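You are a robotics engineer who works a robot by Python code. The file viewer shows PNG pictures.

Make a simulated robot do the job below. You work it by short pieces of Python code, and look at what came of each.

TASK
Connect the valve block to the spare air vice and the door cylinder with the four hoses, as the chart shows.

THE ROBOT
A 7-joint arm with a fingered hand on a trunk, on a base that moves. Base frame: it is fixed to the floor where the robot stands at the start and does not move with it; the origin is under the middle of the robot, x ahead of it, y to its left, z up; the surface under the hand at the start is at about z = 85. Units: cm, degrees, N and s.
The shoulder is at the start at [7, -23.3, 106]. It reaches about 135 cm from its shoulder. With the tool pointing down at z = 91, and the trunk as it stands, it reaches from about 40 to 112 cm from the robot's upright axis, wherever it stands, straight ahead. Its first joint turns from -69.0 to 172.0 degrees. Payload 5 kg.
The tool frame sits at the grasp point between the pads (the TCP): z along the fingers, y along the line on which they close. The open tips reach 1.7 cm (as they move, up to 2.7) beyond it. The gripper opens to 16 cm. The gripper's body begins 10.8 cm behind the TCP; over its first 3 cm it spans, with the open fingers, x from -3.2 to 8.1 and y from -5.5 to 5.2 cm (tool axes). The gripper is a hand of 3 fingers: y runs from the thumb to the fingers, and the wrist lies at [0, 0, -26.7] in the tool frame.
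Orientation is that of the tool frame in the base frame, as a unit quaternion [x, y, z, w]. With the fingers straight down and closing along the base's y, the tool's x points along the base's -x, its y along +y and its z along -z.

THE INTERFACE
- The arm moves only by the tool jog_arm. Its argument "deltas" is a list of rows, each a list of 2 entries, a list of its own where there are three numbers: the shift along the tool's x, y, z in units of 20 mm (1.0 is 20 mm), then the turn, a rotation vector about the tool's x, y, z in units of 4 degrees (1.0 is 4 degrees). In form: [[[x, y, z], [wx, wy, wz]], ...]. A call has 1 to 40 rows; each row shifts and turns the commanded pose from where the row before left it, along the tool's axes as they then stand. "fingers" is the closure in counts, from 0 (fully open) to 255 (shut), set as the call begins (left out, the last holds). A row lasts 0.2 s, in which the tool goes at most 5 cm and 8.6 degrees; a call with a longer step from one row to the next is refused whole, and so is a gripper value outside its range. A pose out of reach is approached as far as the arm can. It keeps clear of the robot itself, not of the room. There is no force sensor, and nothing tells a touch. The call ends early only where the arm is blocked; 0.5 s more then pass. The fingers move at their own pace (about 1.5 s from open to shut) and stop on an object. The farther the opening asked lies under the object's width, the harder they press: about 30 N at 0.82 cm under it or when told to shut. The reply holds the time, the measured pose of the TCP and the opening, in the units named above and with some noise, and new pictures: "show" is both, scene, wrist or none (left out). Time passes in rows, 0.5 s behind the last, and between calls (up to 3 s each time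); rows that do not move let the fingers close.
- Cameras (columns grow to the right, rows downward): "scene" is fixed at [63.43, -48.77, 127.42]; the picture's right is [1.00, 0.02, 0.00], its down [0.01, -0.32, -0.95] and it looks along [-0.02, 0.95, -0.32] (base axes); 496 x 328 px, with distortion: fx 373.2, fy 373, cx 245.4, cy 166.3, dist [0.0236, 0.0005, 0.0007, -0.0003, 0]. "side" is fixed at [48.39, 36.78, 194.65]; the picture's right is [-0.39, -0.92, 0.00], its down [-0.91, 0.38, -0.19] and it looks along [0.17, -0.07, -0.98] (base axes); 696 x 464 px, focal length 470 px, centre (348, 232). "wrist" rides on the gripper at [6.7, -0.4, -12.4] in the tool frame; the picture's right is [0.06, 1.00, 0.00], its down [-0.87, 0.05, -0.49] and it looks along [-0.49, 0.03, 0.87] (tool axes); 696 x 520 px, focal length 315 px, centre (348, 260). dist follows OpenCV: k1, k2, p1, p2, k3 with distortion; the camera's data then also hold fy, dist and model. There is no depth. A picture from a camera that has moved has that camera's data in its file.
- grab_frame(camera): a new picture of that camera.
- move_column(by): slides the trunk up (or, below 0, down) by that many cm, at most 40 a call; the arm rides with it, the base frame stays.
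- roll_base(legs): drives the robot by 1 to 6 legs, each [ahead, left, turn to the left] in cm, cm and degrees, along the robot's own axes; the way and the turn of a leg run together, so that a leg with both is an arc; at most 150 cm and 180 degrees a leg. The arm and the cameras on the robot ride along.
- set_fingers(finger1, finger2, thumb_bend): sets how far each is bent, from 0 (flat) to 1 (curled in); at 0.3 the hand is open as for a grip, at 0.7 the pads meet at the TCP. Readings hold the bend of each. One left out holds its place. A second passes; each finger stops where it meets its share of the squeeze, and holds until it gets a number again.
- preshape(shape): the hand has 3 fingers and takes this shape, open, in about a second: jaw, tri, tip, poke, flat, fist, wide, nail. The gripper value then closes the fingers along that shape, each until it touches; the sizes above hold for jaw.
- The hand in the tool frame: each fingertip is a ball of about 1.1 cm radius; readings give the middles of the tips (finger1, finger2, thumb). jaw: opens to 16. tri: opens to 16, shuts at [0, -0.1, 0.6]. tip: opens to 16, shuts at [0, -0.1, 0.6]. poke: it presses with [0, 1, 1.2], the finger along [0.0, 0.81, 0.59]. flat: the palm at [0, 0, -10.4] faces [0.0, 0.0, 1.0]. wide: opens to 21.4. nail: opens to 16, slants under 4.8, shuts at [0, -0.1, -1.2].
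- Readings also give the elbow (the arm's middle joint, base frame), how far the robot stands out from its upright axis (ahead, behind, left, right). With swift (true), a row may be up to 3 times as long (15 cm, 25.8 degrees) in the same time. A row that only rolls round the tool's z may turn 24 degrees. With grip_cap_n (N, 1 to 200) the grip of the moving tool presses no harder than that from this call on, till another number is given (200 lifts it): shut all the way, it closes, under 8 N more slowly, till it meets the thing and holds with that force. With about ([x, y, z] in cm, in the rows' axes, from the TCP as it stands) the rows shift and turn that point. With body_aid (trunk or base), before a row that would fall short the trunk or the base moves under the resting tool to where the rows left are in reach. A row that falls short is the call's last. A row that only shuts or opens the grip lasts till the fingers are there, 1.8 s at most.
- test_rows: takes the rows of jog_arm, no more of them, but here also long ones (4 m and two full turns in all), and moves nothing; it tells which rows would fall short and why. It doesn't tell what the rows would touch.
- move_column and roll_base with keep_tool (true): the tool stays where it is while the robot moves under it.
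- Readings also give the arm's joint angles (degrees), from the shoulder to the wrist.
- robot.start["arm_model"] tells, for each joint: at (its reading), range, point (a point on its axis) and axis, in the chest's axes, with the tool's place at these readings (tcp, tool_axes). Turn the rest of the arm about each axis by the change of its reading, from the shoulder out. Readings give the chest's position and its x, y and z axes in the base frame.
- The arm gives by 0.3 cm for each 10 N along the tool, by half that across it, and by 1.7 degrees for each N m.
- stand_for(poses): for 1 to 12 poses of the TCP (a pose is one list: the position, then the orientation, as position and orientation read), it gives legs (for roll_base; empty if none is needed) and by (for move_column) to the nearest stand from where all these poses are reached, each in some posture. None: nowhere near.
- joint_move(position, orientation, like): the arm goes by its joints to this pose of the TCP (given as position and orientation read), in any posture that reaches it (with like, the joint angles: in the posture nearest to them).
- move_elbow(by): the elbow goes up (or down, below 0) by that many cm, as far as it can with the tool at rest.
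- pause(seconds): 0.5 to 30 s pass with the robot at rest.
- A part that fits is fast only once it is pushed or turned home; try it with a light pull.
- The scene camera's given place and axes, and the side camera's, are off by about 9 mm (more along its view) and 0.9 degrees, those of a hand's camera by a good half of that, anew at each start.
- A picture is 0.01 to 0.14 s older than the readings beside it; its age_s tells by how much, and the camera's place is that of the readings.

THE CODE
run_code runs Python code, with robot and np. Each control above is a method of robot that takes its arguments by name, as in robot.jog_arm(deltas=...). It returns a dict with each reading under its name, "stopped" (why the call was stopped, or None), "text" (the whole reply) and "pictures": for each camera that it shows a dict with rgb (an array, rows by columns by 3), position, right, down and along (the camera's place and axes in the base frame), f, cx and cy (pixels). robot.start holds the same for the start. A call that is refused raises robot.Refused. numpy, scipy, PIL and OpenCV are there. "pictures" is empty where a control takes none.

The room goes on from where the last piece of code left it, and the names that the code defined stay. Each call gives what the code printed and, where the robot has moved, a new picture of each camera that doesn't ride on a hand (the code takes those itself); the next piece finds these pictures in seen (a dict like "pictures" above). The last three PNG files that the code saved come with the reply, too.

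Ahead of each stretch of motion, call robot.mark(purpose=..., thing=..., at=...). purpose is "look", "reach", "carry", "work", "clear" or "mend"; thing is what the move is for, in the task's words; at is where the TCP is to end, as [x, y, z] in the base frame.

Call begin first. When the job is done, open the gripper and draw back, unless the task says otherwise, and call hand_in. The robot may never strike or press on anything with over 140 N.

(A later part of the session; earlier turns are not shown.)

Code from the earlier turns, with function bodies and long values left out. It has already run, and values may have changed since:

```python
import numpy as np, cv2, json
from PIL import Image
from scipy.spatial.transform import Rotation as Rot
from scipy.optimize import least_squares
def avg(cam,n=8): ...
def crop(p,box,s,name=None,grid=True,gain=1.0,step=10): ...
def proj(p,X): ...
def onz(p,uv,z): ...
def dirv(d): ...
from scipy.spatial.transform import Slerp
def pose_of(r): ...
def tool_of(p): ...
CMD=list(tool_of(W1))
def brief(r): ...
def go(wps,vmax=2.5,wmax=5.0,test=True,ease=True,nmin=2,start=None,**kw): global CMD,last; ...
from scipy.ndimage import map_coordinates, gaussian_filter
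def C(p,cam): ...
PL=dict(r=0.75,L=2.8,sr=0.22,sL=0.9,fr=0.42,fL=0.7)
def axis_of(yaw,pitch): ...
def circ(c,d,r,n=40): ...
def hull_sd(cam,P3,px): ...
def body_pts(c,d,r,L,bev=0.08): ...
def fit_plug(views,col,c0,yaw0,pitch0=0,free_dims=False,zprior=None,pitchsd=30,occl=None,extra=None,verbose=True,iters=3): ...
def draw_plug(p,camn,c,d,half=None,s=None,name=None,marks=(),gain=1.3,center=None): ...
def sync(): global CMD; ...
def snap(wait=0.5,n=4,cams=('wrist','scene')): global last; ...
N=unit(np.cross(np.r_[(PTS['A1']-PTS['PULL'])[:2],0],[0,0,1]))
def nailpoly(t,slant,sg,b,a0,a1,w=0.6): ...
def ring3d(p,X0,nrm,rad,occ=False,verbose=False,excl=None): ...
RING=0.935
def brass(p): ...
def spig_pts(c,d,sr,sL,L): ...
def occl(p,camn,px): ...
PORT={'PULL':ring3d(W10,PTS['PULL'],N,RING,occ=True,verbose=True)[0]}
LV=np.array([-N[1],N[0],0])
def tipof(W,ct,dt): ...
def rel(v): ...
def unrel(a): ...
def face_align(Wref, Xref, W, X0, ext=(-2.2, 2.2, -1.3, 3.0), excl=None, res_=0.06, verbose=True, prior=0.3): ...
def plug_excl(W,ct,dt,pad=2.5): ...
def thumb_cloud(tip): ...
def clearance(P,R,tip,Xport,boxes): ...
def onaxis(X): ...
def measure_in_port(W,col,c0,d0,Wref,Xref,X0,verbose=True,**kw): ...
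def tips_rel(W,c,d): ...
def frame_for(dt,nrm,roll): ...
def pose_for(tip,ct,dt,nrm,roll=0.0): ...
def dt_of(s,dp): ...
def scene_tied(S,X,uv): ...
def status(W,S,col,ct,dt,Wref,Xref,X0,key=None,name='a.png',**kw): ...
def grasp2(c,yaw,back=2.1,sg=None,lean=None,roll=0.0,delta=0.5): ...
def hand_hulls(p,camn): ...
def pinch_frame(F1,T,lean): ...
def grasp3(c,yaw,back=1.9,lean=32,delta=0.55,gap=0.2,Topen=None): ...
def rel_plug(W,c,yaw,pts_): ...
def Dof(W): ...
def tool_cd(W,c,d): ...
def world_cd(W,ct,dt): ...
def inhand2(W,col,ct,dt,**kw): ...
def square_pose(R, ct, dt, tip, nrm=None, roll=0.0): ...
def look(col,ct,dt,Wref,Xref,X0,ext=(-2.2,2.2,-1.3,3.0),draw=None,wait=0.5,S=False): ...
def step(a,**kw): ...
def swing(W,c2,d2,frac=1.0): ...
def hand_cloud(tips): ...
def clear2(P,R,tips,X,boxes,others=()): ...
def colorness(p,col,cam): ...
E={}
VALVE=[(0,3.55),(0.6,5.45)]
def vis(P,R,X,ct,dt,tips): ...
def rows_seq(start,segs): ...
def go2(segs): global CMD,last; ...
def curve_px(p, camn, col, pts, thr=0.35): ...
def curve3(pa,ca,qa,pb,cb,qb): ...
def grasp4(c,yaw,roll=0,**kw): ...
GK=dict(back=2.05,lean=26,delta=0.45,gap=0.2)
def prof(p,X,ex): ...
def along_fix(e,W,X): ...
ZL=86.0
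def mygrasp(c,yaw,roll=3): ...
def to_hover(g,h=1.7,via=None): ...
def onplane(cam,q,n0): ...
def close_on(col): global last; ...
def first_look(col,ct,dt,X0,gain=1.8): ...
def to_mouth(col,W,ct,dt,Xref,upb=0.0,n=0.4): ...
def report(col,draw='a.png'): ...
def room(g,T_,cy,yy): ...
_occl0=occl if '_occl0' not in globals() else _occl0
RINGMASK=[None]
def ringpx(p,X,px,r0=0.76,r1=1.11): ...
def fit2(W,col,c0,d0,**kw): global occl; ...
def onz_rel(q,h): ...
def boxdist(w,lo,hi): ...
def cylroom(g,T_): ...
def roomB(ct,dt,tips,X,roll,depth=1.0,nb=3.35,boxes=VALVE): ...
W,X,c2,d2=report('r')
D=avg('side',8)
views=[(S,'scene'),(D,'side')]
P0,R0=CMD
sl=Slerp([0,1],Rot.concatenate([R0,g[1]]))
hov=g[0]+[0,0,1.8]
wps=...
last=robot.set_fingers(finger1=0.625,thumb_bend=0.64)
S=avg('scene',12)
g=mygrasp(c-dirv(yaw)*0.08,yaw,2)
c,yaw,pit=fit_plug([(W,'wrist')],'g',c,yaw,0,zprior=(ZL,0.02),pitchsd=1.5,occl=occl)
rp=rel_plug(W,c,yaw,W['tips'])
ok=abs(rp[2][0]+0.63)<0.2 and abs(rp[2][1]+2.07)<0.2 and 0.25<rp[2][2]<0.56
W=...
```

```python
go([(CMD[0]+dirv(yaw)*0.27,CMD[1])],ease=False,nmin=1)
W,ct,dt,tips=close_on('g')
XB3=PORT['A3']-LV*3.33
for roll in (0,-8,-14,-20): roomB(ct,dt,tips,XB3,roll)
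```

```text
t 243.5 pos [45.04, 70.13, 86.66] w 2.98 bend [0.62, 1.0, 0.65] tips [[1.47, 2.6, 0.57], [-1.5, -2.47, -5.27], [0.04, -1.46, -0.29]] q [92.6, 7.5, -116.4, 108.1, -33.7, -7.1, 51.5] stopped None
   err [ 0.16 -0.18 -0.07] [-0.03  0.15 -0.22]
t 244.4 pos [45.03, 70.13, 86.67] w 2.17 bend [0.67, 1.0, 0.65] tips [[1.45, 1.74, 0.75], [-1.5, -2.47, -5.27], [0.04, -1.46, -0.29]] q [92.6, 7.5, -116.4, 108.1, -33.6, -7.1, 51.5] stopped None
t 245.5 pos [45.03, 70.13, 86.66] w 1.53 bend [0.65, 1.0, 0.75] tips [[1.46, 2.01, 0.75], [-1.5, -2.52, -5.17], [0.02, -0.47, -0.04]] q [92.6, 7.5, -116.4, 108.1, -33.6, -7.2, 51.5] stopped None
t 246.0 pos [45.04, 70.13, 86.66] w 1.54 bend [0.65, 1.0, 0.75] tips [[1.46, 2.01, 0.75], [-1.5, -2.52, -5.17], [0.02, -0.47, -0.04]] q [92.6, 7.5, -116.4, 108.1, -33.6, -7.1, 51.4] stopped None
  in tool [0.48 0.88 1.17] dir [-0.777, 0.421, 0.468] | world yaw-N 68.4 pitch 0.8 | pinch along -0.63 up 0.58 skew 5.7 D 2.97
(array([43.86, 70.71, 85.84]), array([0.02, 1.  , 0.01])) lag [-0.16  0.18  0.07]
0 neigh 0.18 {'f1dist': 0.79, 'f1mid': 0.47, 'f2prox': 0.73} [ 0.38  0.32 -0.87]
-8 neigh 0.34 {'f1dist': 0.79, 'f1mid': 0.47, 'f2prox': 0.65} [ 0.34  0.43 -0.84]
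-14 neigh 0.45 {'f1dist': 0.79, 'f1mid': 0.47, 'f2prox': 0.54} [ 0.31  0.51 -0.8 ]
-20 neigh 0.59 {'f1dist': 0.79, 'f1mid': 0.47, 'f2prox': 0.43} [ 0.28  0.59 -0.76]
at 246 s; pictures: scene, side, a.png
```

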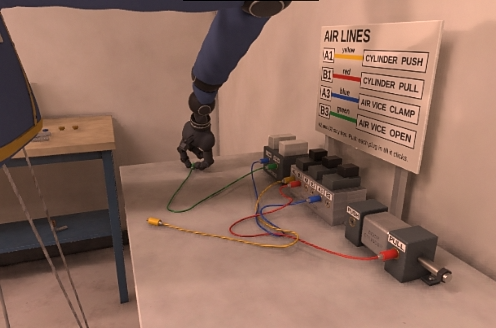

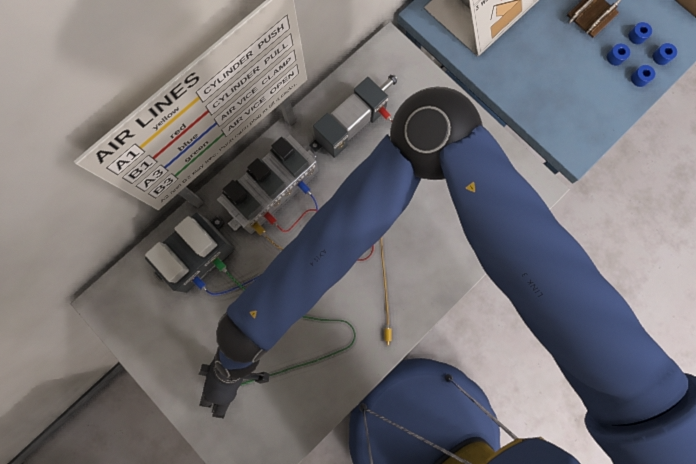

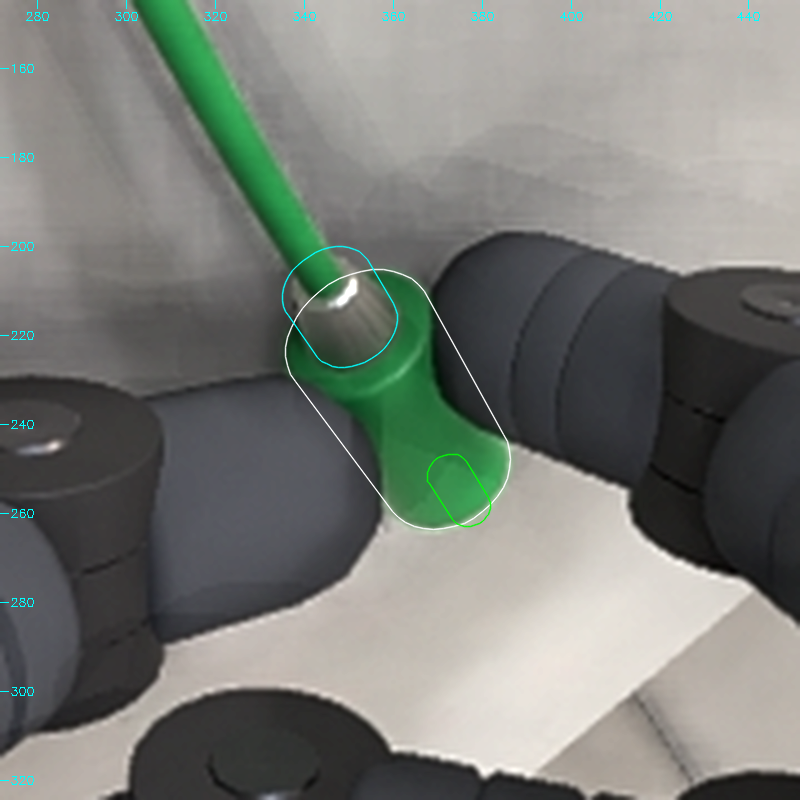

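```python
X0=np.array([80.05,35.27,90.15])-LV*3.33
Pa,Ra=square_pose(CMD[1],ct,dt,X0+unrel([-1.35,-0.1,-0.3]),roll=-13)
robot.mark(purpose='carry',thing='green hose plug to valve port B3',at=square_pose(CMD[1],ct,dt,X0+N*0.8,roll=-13)[0].round(1).tolist())
P0,R0=CMD;sl=Slerp([0,1],Rot.concatenate([R0,Ra]))
wps=[(P0+[2.0,-1.0,4.0],sl(0.06)),(np.array([55,62,94.0]),sl(0.3)),(np.array([65,50,95.5]),sl(0.6)),(np.array([72.5,37,95.5]),sl(0.9)),(Pa+unrel([-1.6,0.3,3.2]),Ra),(Pa+unrel([-0.4,-0.2,0.8]),Ra),(Pa,Ra)]
print([min(cylroom(w,tips).values()) for w in wps],[min(clear2(w[0],w[1],tips,X0,VALVE).values()) for w in wps])
go2([([(P0+[0,0,1.4],R0)],dict(vmax=0.7,ease=False)),(wps,dict(vmax=2.0,wmax=4.5))])
W,Xs,c2,d2=first_look('g',ct,dt,X0,gain=1.5)
```

```text
[48.11, 38.07, 23.88, 12.44, 6.77, 5.11, 4.91] [4.1, 7.31, 7.88, 5.64, 4.74, 3.22, 2.64]
t 253.5 pos [77.85, 29.32, 90.27] w 1.53 bend [0.65, 1.0, 0.75] tips [[1.46, 2.01, 0.75], [-1.5, -2.52, -5.17], [-0.01, -0.59, 0.08]] q [96.2, 53.5, -119.0, 114.0, -30.8, -13.4, 79.9] stopped None
   rows 35 err [ 0.03 -0.01 -0.12] [-0.15  0.17  0.05]
  in tool [0.46 0.86 1.2 ] dir [-0.787, 0.417, 0.454] | world yaw-N -0.8 pitch 0.4 | pinch along -0.63 up 0.54 skew 4.3 D 3.06
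  ring uv [387.14 273.75] r 0.929 n 77 mad 0.002 X [81.37 32.05 89.97]
X-X0 [ 0.1  -0.15 -0.18] port-tip [1.39 0.   0.25] axis-tip dist 1.620
at 254 s; pictures: scene, side, w.png, a.png, s.png
```

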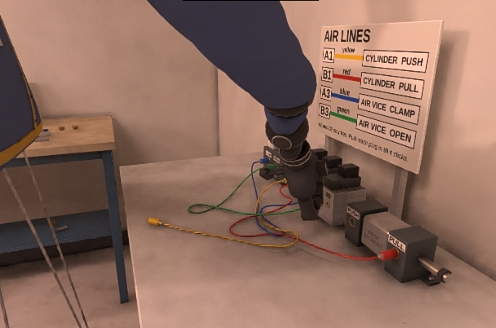

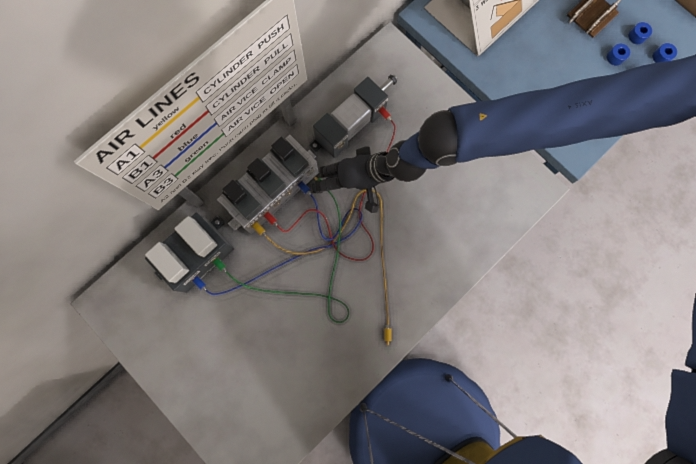

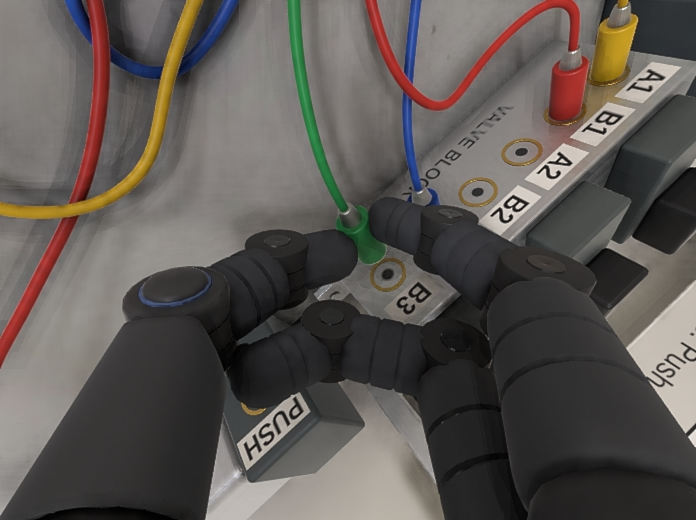

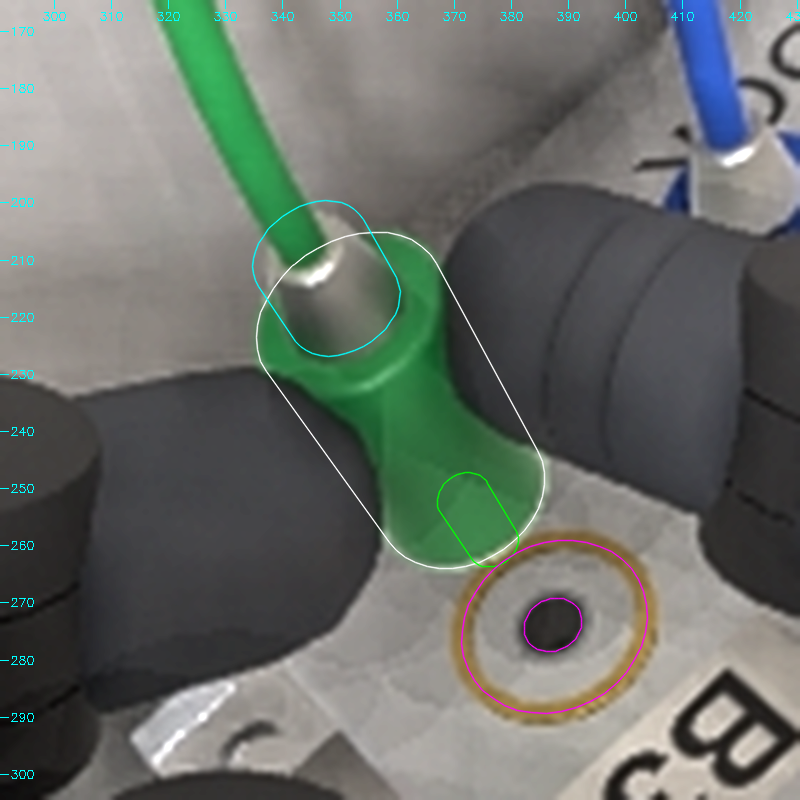

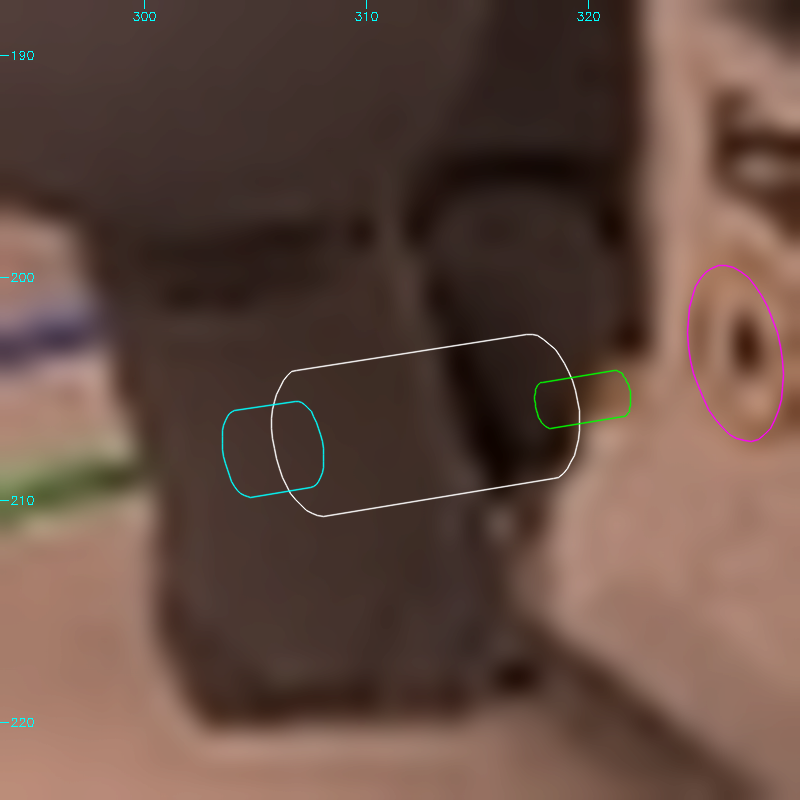

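```python
Wref,Xref=W,Xs.copy();ct,dt=c2.copy(),d2.copy();EXT=(-2.0,2.0,-1.3,3.0)
W,X,c2,d2,lag0=to_mouth('g',W,ct,dt,Xref,upb=-0.06,n=0.42)
S=avg('scene',24)
draw_plug(S,'scene',*world_cd(W,ct,dt),marks=[circ(X,N,RING)],half=14,name='s.png',gain=1.6);
```

```text
t 254.8 pos [78.78, 29.6, 90.72] w 1.53 bend [0.65, 1.0, 0.75] tips [[1.46, 2.01, 0.75], [-1.5, -2.52, -5.17], [-0.01, -0.59, 0.08]] q [96.3, 53.0, -118.5, 112.7, -31.1, -12.1, 79.5] stopped None
   err [ 0.03 -0.05  0.  ] [ 0.17 -0.21 -0.36]
  in tool [0.46 0.87 1.19] dir [-0.788, 0.422, 0.448] | world yaw-N -0.3 pitch 0.9 | pinch along -0.62 up 0.54 skew 4.5 D 3.06
  tips [1.46, 2.01, 0.75] [-0.01, -0.59, 0.08] slip along -0.00 | port-tip old grasp [ 0.38  0.03 -0.07] now [ 0.39  0.03 -0.09]
  ring uv [378.56 261.91] r 0.933 n 49 mad 0.001 X [81.36 32.   90.09]
ring [ 0.42  0.04 -0.08]
lag [-0.    0.07 -0.  ]
at 255 s; pictures: scene, side, a.png, s.png
```

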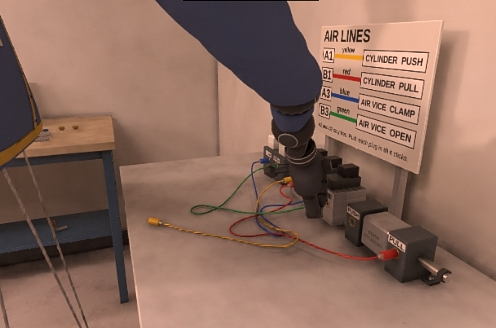

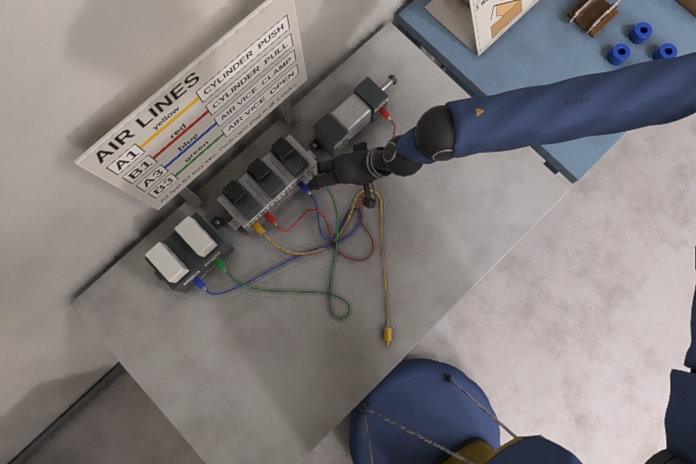

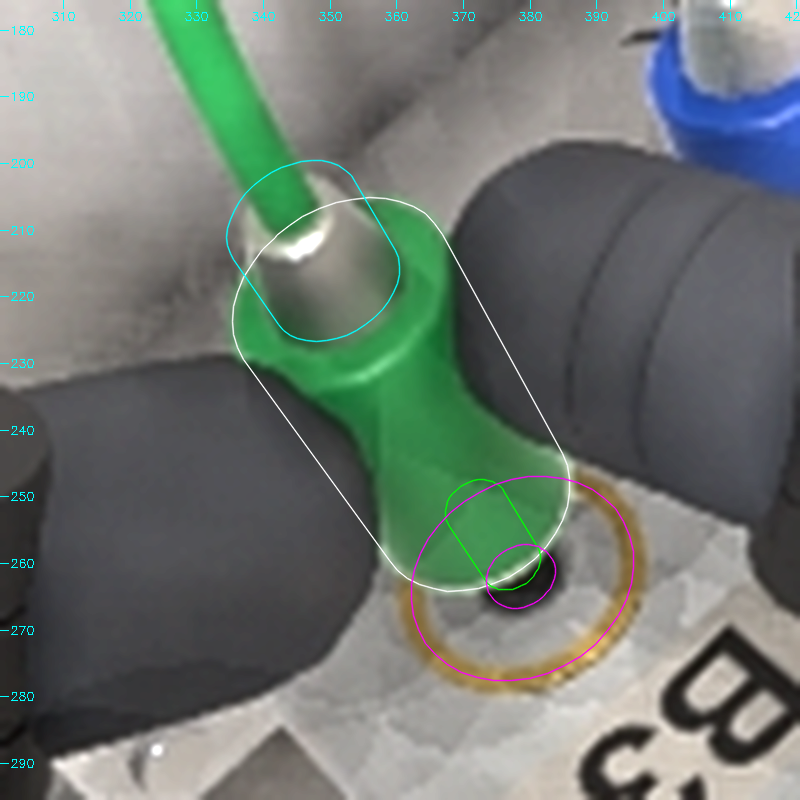

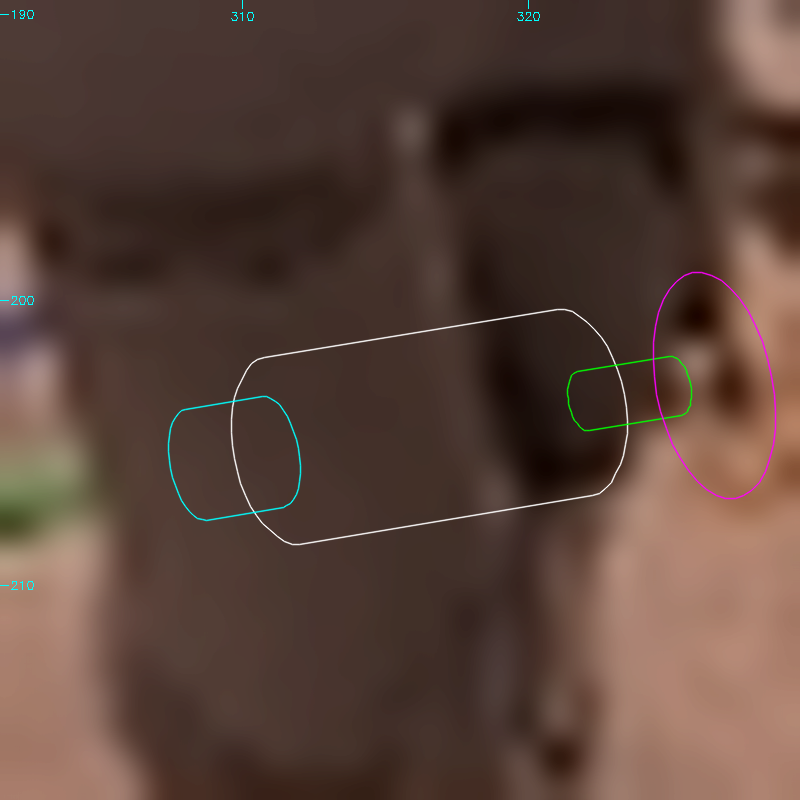

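```python
robot.mark(purpose='work',thing='push green plug into B3 till it clicks',at=(CMD[0]+N*1.35).round(1).tolist())
go([(CMD[0]+unrel([0.1,0.03,0.0]),CMD[1]),(CMD[0]+unrel([0.7,0.03,0.0]),CMD[1])],vmax=0.2,ease=False)
W,X,c2,d2=report('g',draw='b.png')
def state(W,X,c2,d2):
    dw=tool_of(W)[1].apply(d2);return along_fix(rel(X-tipof(W,c2,d2)),W,X),np.degrees(np.arctan2(dw@LV,dw@N)),np.degrees(np.arcsin(dw[2])),(c2-ct)@dt
e,yw,pt,sp=state(W,X,c2,d2)
if e[0]<-0.18 and abs(e[1])<0.06 and abs(yw)<2 and abs(pt)<2.2 and sp>-0.08:
    step([1.02,np.radians(yw)*2.5-0.02,np.radians(pt)*2.5],vmax=0.16)
    W,X,c2,d2=report('g')
```

```text
t 256.4 pos [79.31, 29.75, 90.64] w 1.52 bend [0.65, 1.0, 0.75] tips [[1.54, 1.94, 0.71], [-1.5, -2.52, -5.17], [-0.01, -0.59, 0.08]] q [96.2, 52.6, -118.2, 111.7, -31.3, -11.0, 79.3] stopped None
   err [-0.09 -0.17 -0.08] [ 0.16  0.17 -0.  ]
  in tool [0.47 0.85 1.17] dir [-0.786, 0.425, 0.448] | world yaw-N 0.3 pitch 0.7 | pinch along -0.65 up 0.53 skew 2.6 D 3.03
  tips [1.54, 1.94, 0.71] [-0.01, -0.59, 0.08] slip along -0.03 | port-tip old grasp [-0.22 -0.   -0.01] now [-0.19 -0.   -0.04]
on axis [-0.25 -0.01  0.  ] lag [0.14 0.05 0.08]
t 258.5 pos [79.89, 29.97, 90.73] w 1.47 bend [0.66, 1.0, 0.74] tips [[1.53, 1.88, 0.58], [-1.5, -2.52, -5.17], [-0.01, -0.59, 0.08]] q [96.0, 52.1, -117.9, 110.6, -31.6, -9.9, 79.0] stopped None
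   err [-0.46 -0.3  -0.02] [0.03 0.46 0.31]
  in tool [0.56 0.71 1.18] dir [-0.785, 0.43, 0.446] | world yaw-N 0.8 pitch 0.6 | pinch along -0.57 up 0.67 skew 1.5 D 2.95
  tips [1.53, 1.88, 0.58] [-0.01, -0.59, 0.08] slip along -0.15 | port-tip old grasp [-0.93 -0.01 -0.07] now [-0.78  0.02 -0.01]
on axis [-0.8   0.02  0.  ] lag [0.34 0.04 0.05]
at 259 s; pictures: scene, side, b.png, a.png
```

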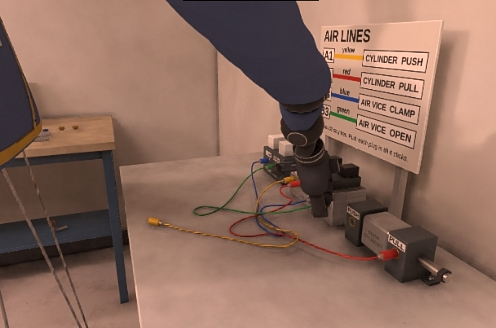

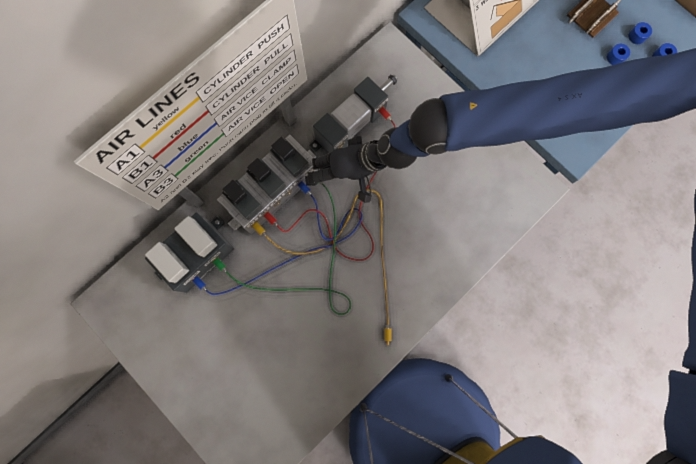

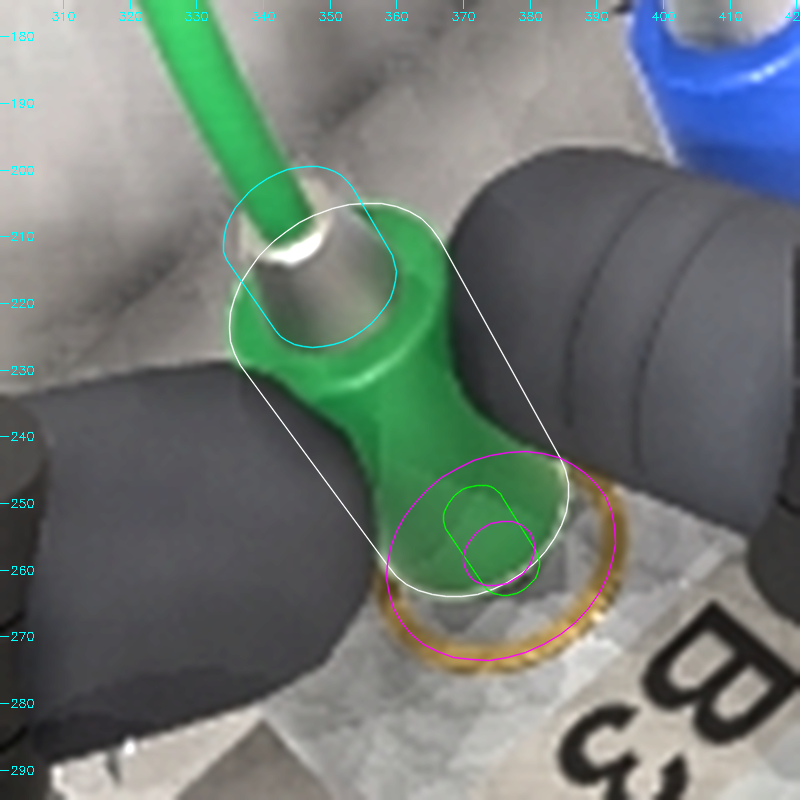

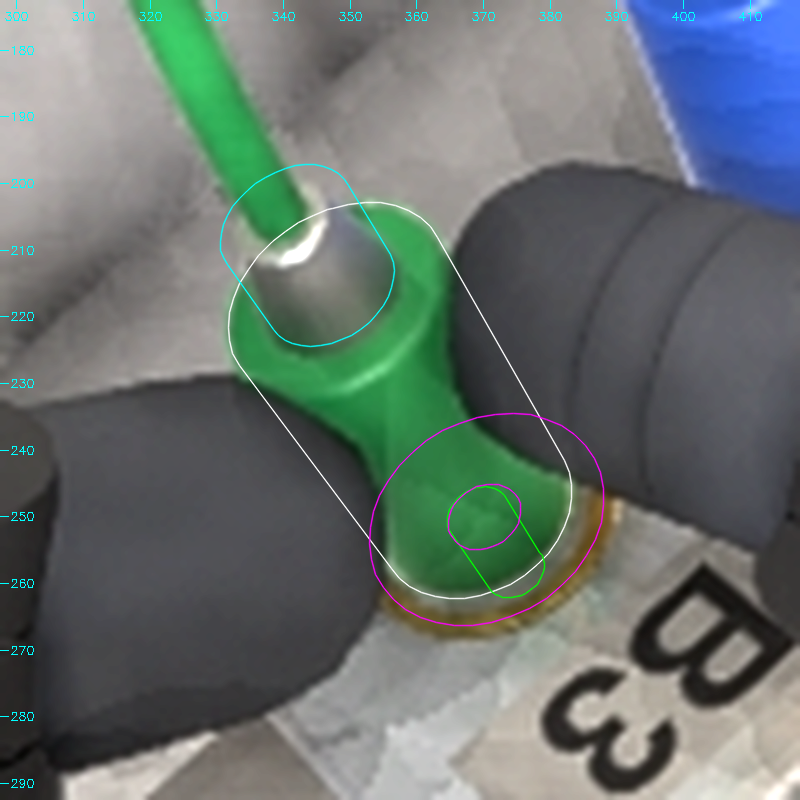

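```python
step([0.25,0.0,0],vmax=0.14)
W,X,c2,d2=report('g')
```

```text
t 259.6 pos [80.18, 29.96, 90.69] w 1.47 bend [0.66, 1.0, 0.74] tips [[1.53, 1.88, 0.58], [-1.5, -2.52, -5.17], [-0.01, -0.59, 0.08]] q [95.9, 51.9, -117.7, 110.2, -31.5, -9.7, 79.0] stopped None
   err [-0.41 -0.4  -0.06] [0.03 0.46 0.31]
  in tool [0.56 0.72 1.21] dir [-0.782, 0.433, 0.449] | world yaw-N 1.1 pitch 0.5 | pinch along -0.58 up 0.69 skew 1.7 D 2.95
  tips [1.53, 1.88, 0.58] [-0.01, -0.59, 0.08] slip along -0.14 | port-tip old grasp [-1.17 -0.02 -0.05] now [-1.03 -0.    0.03]
on axis [-0.99  0.01  0.  ] lag [0.53 0.16 0.05]
at 260 s; pictures: scene, side, a.png
```

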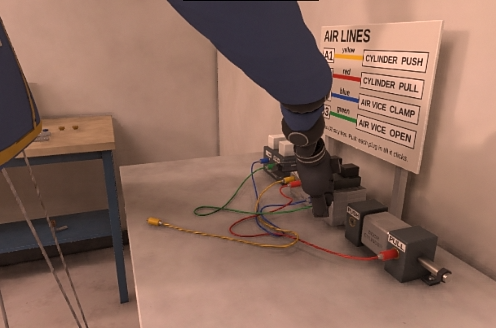

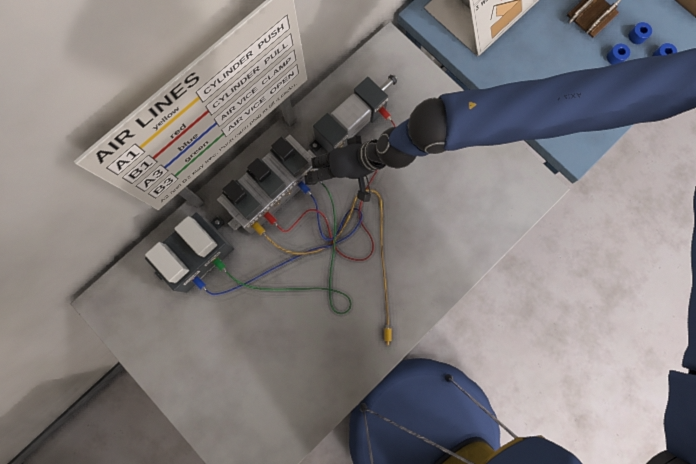

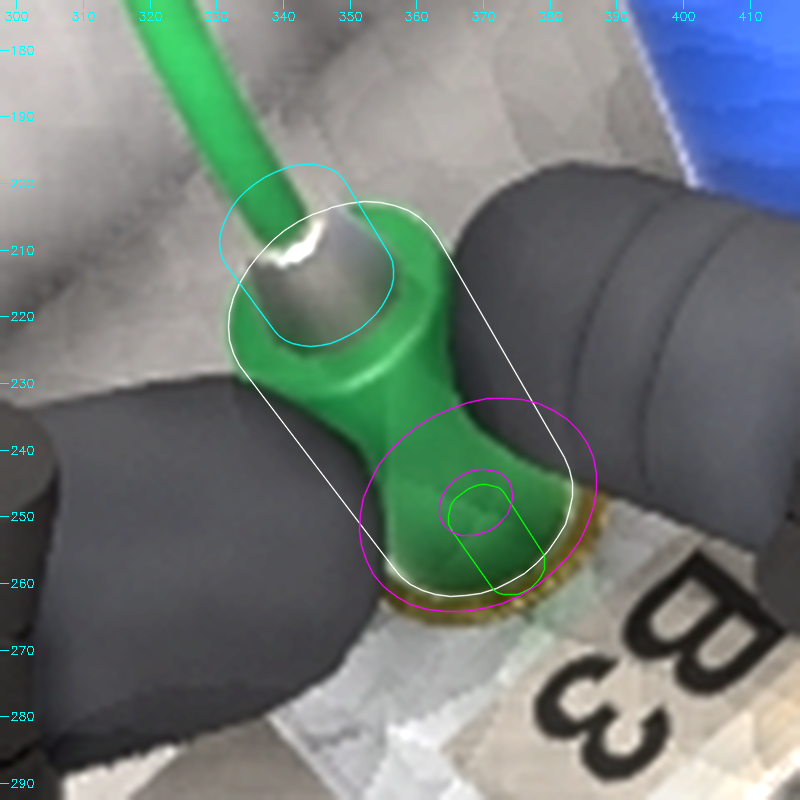

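```python
Wa,Xa=W,X.copy()
step([0.2,0.0,0],vmax=0.12)
W,X,c2,d2=report('g');Wb=W
Image.fromarray(W['rgb']).save('w.png')
```

```text
t 260.8 pos [80.34, 30.21, 90.82] w 1.42 bend [0.67, 1.0, 0.74] tips [[1.53, 1.88, 0.58], [-1.5, -2.52, -5.17], [0.03, -0.71, 0.09]] q [95.9, 51.7, -117.6, 109.9, -31.7, -9.5, 78.9] stopped None
   err [-0.43 -0.22  0.07] [0.02 0.43 0.42]
  in tool [0.6  0.66 1.16] dir [-0.794, 0.419, 0.44] | world yaw-N -0.0 pitch 0.6 | pinch along -0.53 up 0.65 skew 2.1 D 3.03
  tips [1.53, 1.88, 0.58] [0.03, -0.71, 0.09] slip along -0.22 | port-tip old grasp [-1.22 -0.09 -0.07] now [-1.01  0.01  0.01]
on axis [-0.99  0.01  0.  ] lag [ 0.48 -0.03 -0.07]
at 261 s; pictures: scene, side, a.png, w.png
```

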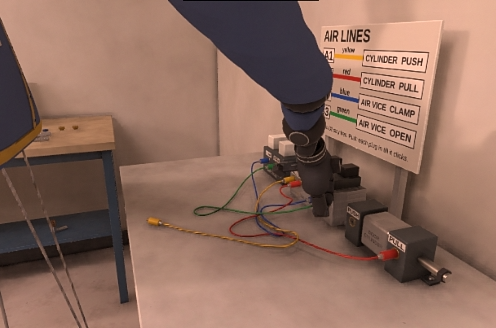

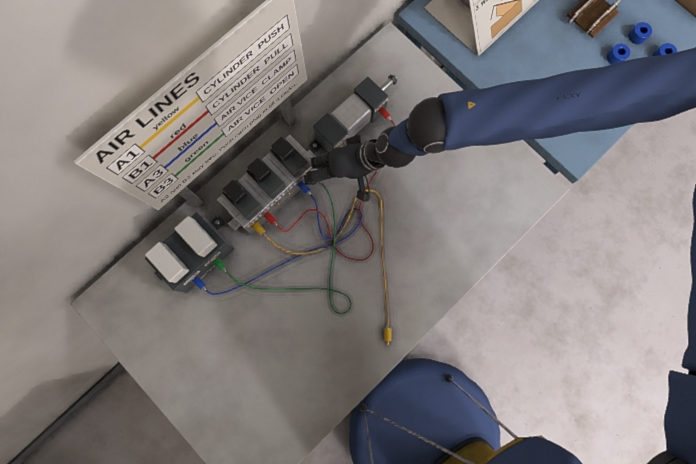

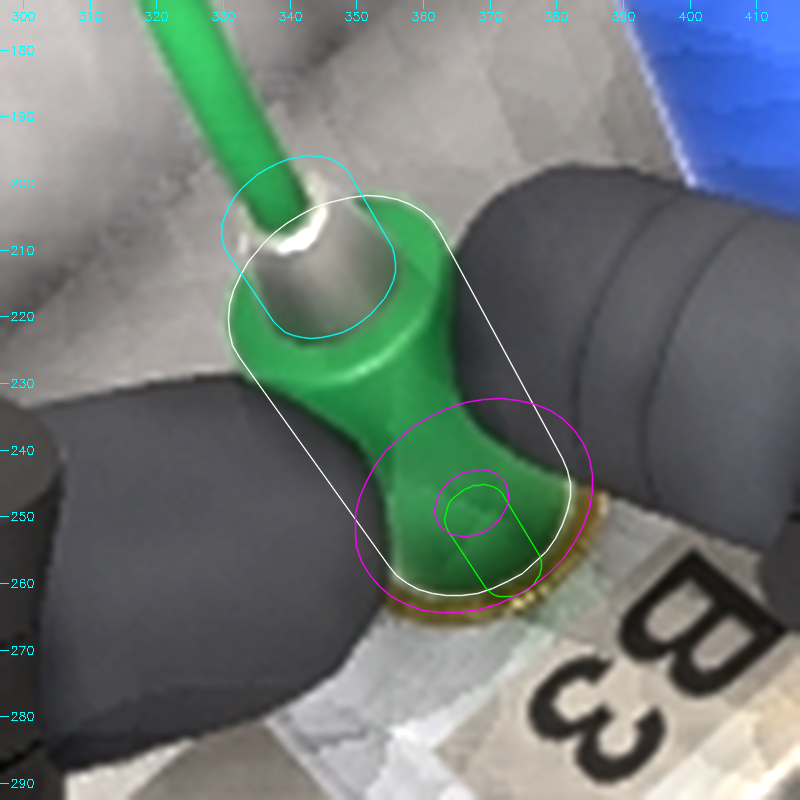

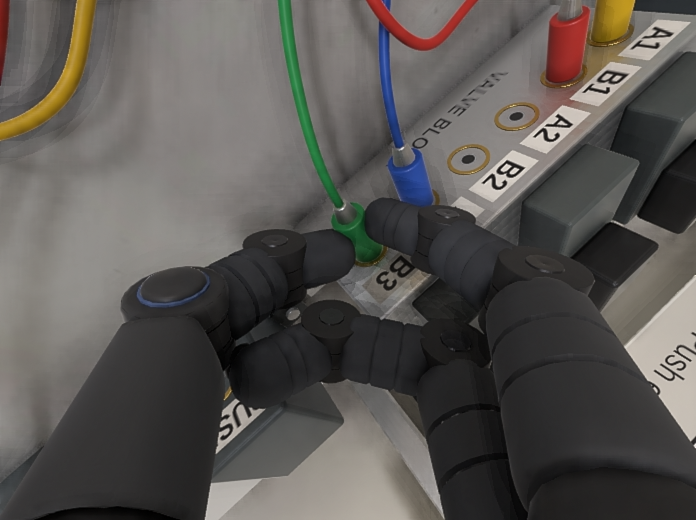

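```python
W2,=snap(0,n=16,cams=('wrist',))
crop(Wref,[520,0,660,140],7,'a.png',gain=1.5)
crop(W2,[520,0,660,110],7,'b.png',gain=1.5)
crop(W2,[320,130,450,280],6.5,'c.png',gain=1.5)
def seatfit(Wp,col,Xp,free_lat=False,verbose=True):
    # plug on the port's axis: depth from the picture
    RINGMASK[0]=Xp
    def ex(c,d):
        o=c-Xp;return [(o@LV)/(0.1 if free_lat else 0.003),o[2]/0.003,(d@LV)/0.02,d[2]/0.01]
    c,d=fit2(Wp,col,Xp-N*(PL['L']/2),N,extra=ex,verbose=False);RINGMASK[0]=None
    o=rel(c+d*PL['L']/2-Xp)
    if verbose: print('  ',col,'front face',o.round(3).tolist(),'yaw %.1f pitch %.1f'%(np.degrees(np.arctan2(d@LV,d@N)),np.degrees(np.arcsin(d[2]))))
    return c,d
def ring_near(Wp,X0,excl=None):
    return ring3d(Wp,X0,N,RING,occ=True,verbose=True,excl=excl)
for nm,Wp,Xb in (('ref',Wref,Xref),('now',W2,X)):
    print(nm)
    for k,o in (('B2',7.1),('A2',10.4)):
        r=ring_near(Wp,Xb+LV*o);print(k,rel(r[0]-Xb),rel(r[1]-Xb))
```

```text
ref
  ring uv [477.16 191.42] r 0.933 n 90 mad 0.003 X [78.95 38.56 89.95]
B2 [ 0.03  6.95 -0.02] [ 0.    6.93 -0.  ]
  ring uv [521.02 151.28] r 0.931 n 90 mad 0.003 X [77.75 41.84 89.93]
A2 [ 0.07 10.44 -0.04] [ 0.   10.38 -0.  ]
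now
  ring uv [467.7  158.57] r 0.929 n 90 mad 0.004 X [79.01 38.52 90.1 ]
B2 [ 0.08  6.97 -0.07] [ 0.    6.91 -0.01]
  ring uv [515.89 115.67] r 0.928 n 90 mad 0.004 X [77.78 41.77 90.09]
A2 [ 0.09 10.44 -0.09] [-0.   10.35 -0.02]
at 261 s; pictures: a.png, b.png, c.png
```

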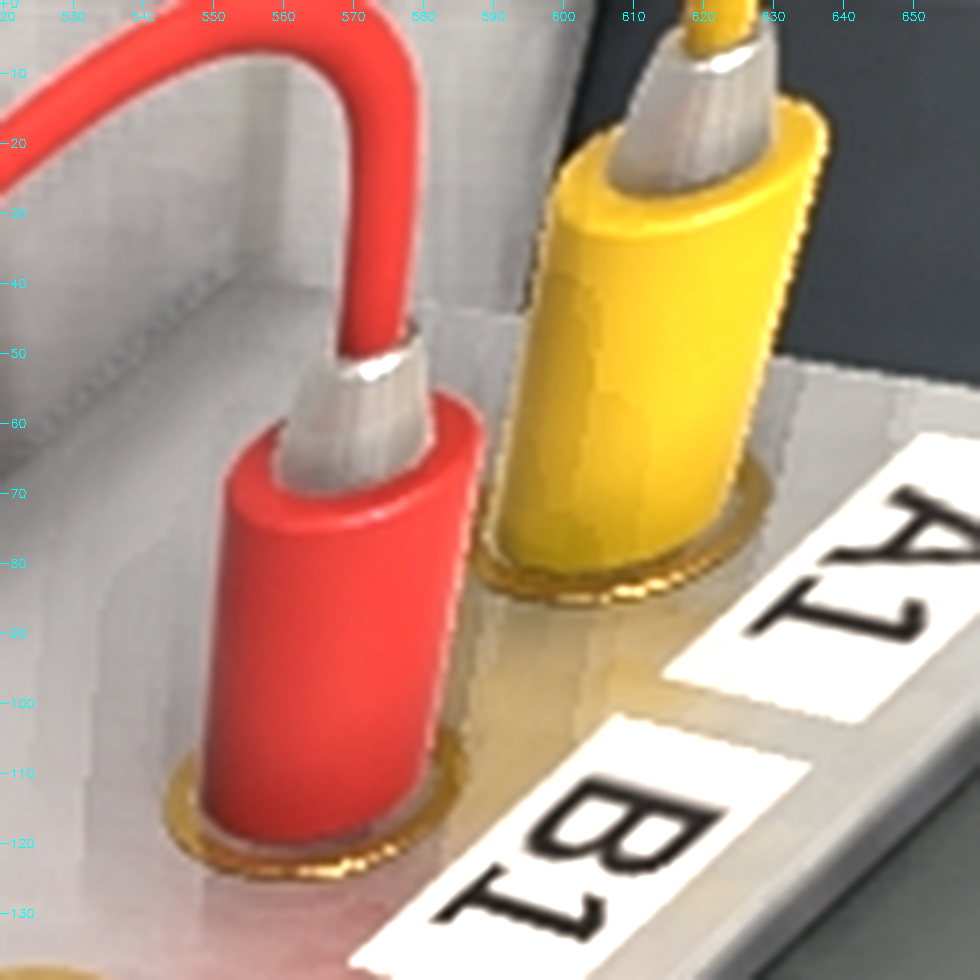

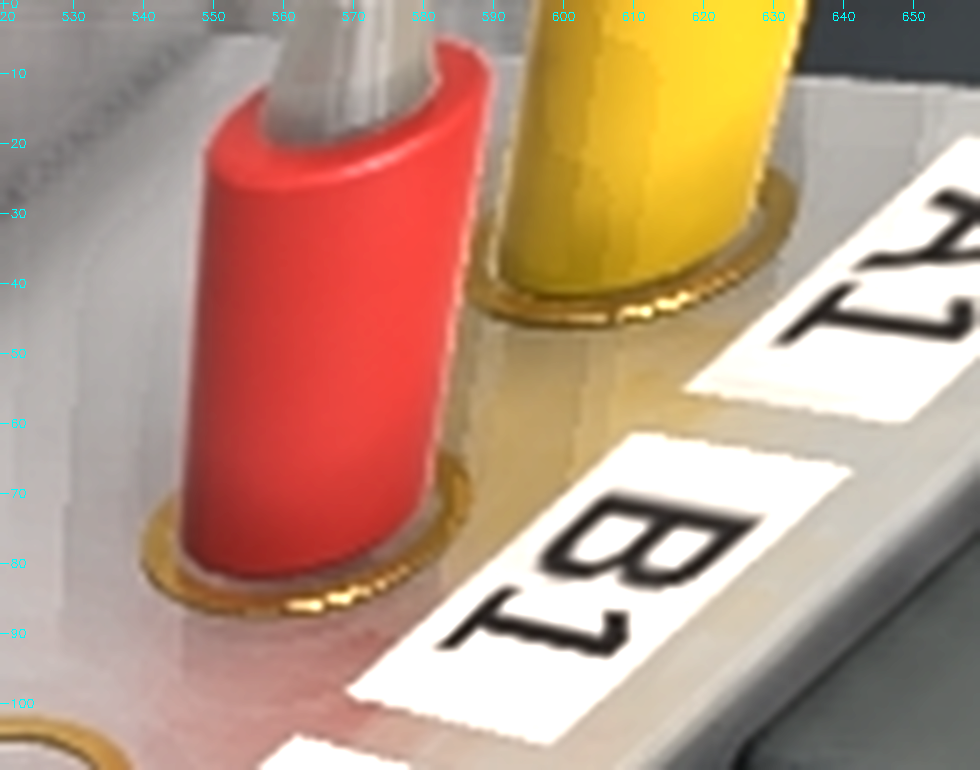

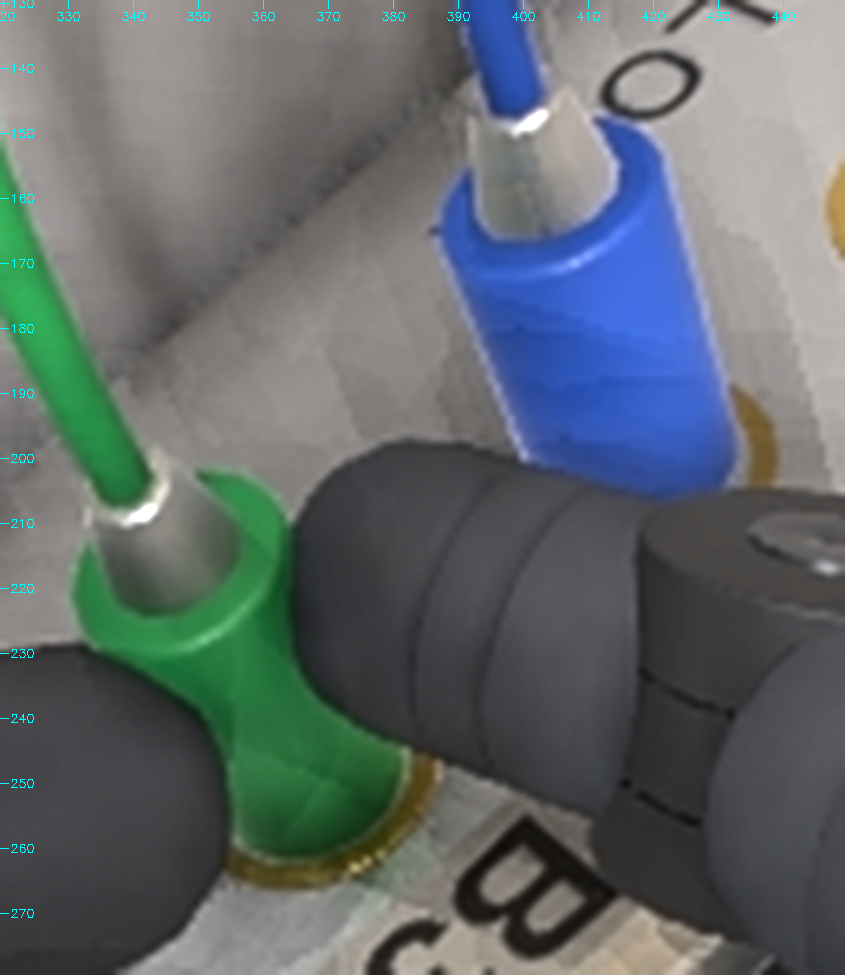

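```python
def port_by_ring(Wp,X0,col):
    # ring centre in the plane of X0, from the arc that the plug leaves free
    cam=C(Wp,'wrist');B=body_pts(X0-N*1.43,N,0.765,2.86)
    others=[body_pts(X0+LV*s-N*1.43,N,0.765,2.86) for s in (-3.48,3.48)]
    ex=lambda px:np.min([hull_sd(cam,b,px) for b in [B]+(others if col in 'ry' else [])],axis=0)<-3.5
    im=Wp['rgb'].astype(float);cm=np.minimum(im[...,1]-im[...,2],1.6*(im[...,0]-im[...,2]));X=X0.copy()
    for it in range(3):
        P=[];s=np.linspace(0.76,1.16,41)
        for t in np.linspace(0,2*np.pi,120,endpoint=False):
            dd=np.cos(t)*LV+np.sin(t)*np.array([0,0,1.]);q=proj(cam,X+np.outer(s,dd))
            if q.min()<1 or q[:,0].max()>694: continue
            if hull_sd(cam,B,q[15:]).min()<1.0 or _occl0(Wp,'wrist',q[::8]).any(): continue
            if col in 'ry' and min(hull_sd(cam,b,q).min() for b in others[:1 if col=='y' else 2][-1:])<1: continue
            v=map_coordinates(cm,[q[:,1],q[:,0]],order=1);i=8+v[8:30].argmax();b=v[-3:].mean();h=v[i]-b
            if h<12: continue
            j=i+np.argmax(v[i:]<b+0.5*h);r=np.interp(b+0.5*h,[v[j],v[j-1]],[s[j],s[j-1]]);P.append(r*np.array([np.cos(t),np.sin(t)]))
        P=np.array(P)
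        if len(P)<6: return None
        x=least_squares(lambda x:np.r_[(np.linalg.norm(P-x[:2],axis=1)-1.045)/0.02,x/0.1],[0,0],loss='cauchy').x;X=X+x[0]*LV+[0,0,x[1]]
    return X,len(P)
for nm,Wp,Xb in (('ref',Wref,Xref),('now',W2,X),('a',Wa,Xa)):
    XB2=ring_near(Wp,Xb+LV*6.95)[1];XA2=ring_near(Wp,Xb+LV*10.4)[1];pit_=(XA2-XB2)
    print(nm,rel(pit_))
    for col,k,Xp in (('b','A3',(Xb+XB2)/2),('g','B3',Xb),('r','B1',XA2+pit_),('y','A1',XA2+2*pit_)):
        if nm=='ref' and k in('B3','A3'): continue
        if nm!='ref' and k=='A1': continue
        try:
            print(' ',k,'by pitch');seatfit(Wp,col,Xp)
            r=port_by_ring(Wp,Xp,col)
            if r: print('    by ring',rel(r[0]-Xp),r[1]);seatfit(Wp,col,r[0])
        except Exception as ex_: print('fail',ex_)
```

```text
ring uv [477.16 191.42] r 0.933 n 90 mad 0.003 X [78.95 38.56 89.95]
  ring uv [521.02 151.28] r 0.931 n 90 mad 0.003 X [77.75 41.84 89.93]
ref [ 0.    3.46 -0.  ]
  B1 by pitch
   r front face [0.025, 0.024, -0.007] yaw 1.1 pitch 3.0
    by ring [-0.   -0.02  0.02] 61
   r front face [0.009, 0.023, -0.015] yaw 1.1 pitch 3.0
  A1 by pitch
   y front face [0.087, 0.042, -0.047] yaw 1.8 pitch 1.8
    by ring [-0.   -0.03 -0.01] 45
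   y front face [0.07, 0.038, -0.021] yaw 1.6 pitch 1.8
  ring uv [467.7  158.57] r 0.929 n 90 mad 0.004 X [79.01 38.52 90.1 ]
  ring uv [515.89 115.67] r 0.928 n 90 mad 0.004 X [77.78 41.77 90.09]
now [-0.    3.45 -0.01]
  A3 by pitch
   b front face [-0.142, -0.015, 0.019] yaw 0.3 pitch 0.8
    by ring [ 0.   -0.01 -0.01] 17
   b front face [-0.135, 0.002, 0.019] yaw 0.2 pitch 0.8
  B3 by pitch
   g front face [0.111, -0.003, 0.009] yaw 0.2 pitch 0.4
    by ring [-0.    0.01  0.01] 38
   g front face [0.096, -0.017, 0.008] yaw 0.2 pitch 0.3
  B1 by pitch
   r front face [0.03, 0.025, -0.018] yaw 1.1 pitch 2.9
    by ring [ 0.   -0.02  0.03] 55
   r front face [0.017, 0.024, -0.031] yaw 1.1 pitch 3.0
  ring uv [468.78 158.72] r 0.927 n 90 mad 0.005 X [78.9  38.35 89.98]
  ring uv [516.75 115.87] r 0.926 n 90 mad 0.005 X [77.69 41.61 89.96]
a [ 0.    3.44 -0.01]
  A3 by pitch
   b front face [-0.129, -0.011, 0.021] yaw 0.2 pitch 0.9
    by ring [-0.   -0.02 -0.  ] 17
   b front face [-0.128, 0.001, 0.023] yaw 0.0 pitch 0.9
  B3 by pitch
   g front face [0.111, -0.008, 0.004] yaw 1.4 pitch 0.2
    by ring [0.   0.01 0.01] 36
   g front face [0.096, -0.02, 0.002] yaw 1.4 pitch 0.1
  B1 by pitch
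   r front face [0.034, 0.03, -0.017] yaw 1.3 pitch 2.8
    by ring [-0.   -0.02  0.03] 56
   r front face [0.023, 0.03, -0.031] yaw 1.3 pitch 2.9
at 261 s; pictures: none, as the robot has not moved
```

```python
XB2=ring_near(W2,X+LV*6.95)[1];XA2=ring_near(W2,X+LV*10.4)[1];pit_=XA2-XB2
cg,dg=seatfit(W2,'g',X)
def overlay(Wp,Xp,dep,name=None,half=38):
    c=Xp+N*(dep-1.43)
    return draw_plug(Wp,'wrist',c,N,marks=[circ(Xp,N,1.03),circ(c-N*1.43,N,0.765),circ(c-N*(1.43+0.7),N,0.34)],half=half,gain=1.5,name=name,s=7.5)
a=overlay(W2,X,0.10,half=45);b=overlay(W2,(X+XB2)/2,0.10,half=45)
Image.fromarray(np.hstack([a[:675,:675],b[:675,:675]])).save('a.png')
XB2r=ring_near(Wref,Xref+LV*6.95)[1];XA2r=ring_near(Wref,Xref+LV*10.4)[1];pr=XA2r-XB2r
a=overlay(Wref,XA2r+pr,0.10,half=45);b=overlay(Wref,XA2r+2*pr,0.10,half=45)
Image.fromarray(np.hstack([a[:675,:675],b[:675,:675]])).save('b.png')
```

```text
ring uv [467.7  158.57] r 0.929 n 90 mad 0.004 X [79.01 38.52 90.1 ]
  ring uv [515.89 115.67] r 0.928 n 90 mad 0.004 X [77.78 41.77 90.09]
   g front face [0.111, -0.003, 0.009] yaw 0.2 pitch 0.4
  ring uv [477.16 191.42] r 0.933 n 90 mad 0.003 X [78.95 38.56 89.95]
  ring uv [521.02 151.28] r 0.931 n 90 mad 0.003 X [77.75 41.84 89.93]
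at 261 s; pictures: a.png, b.png
```

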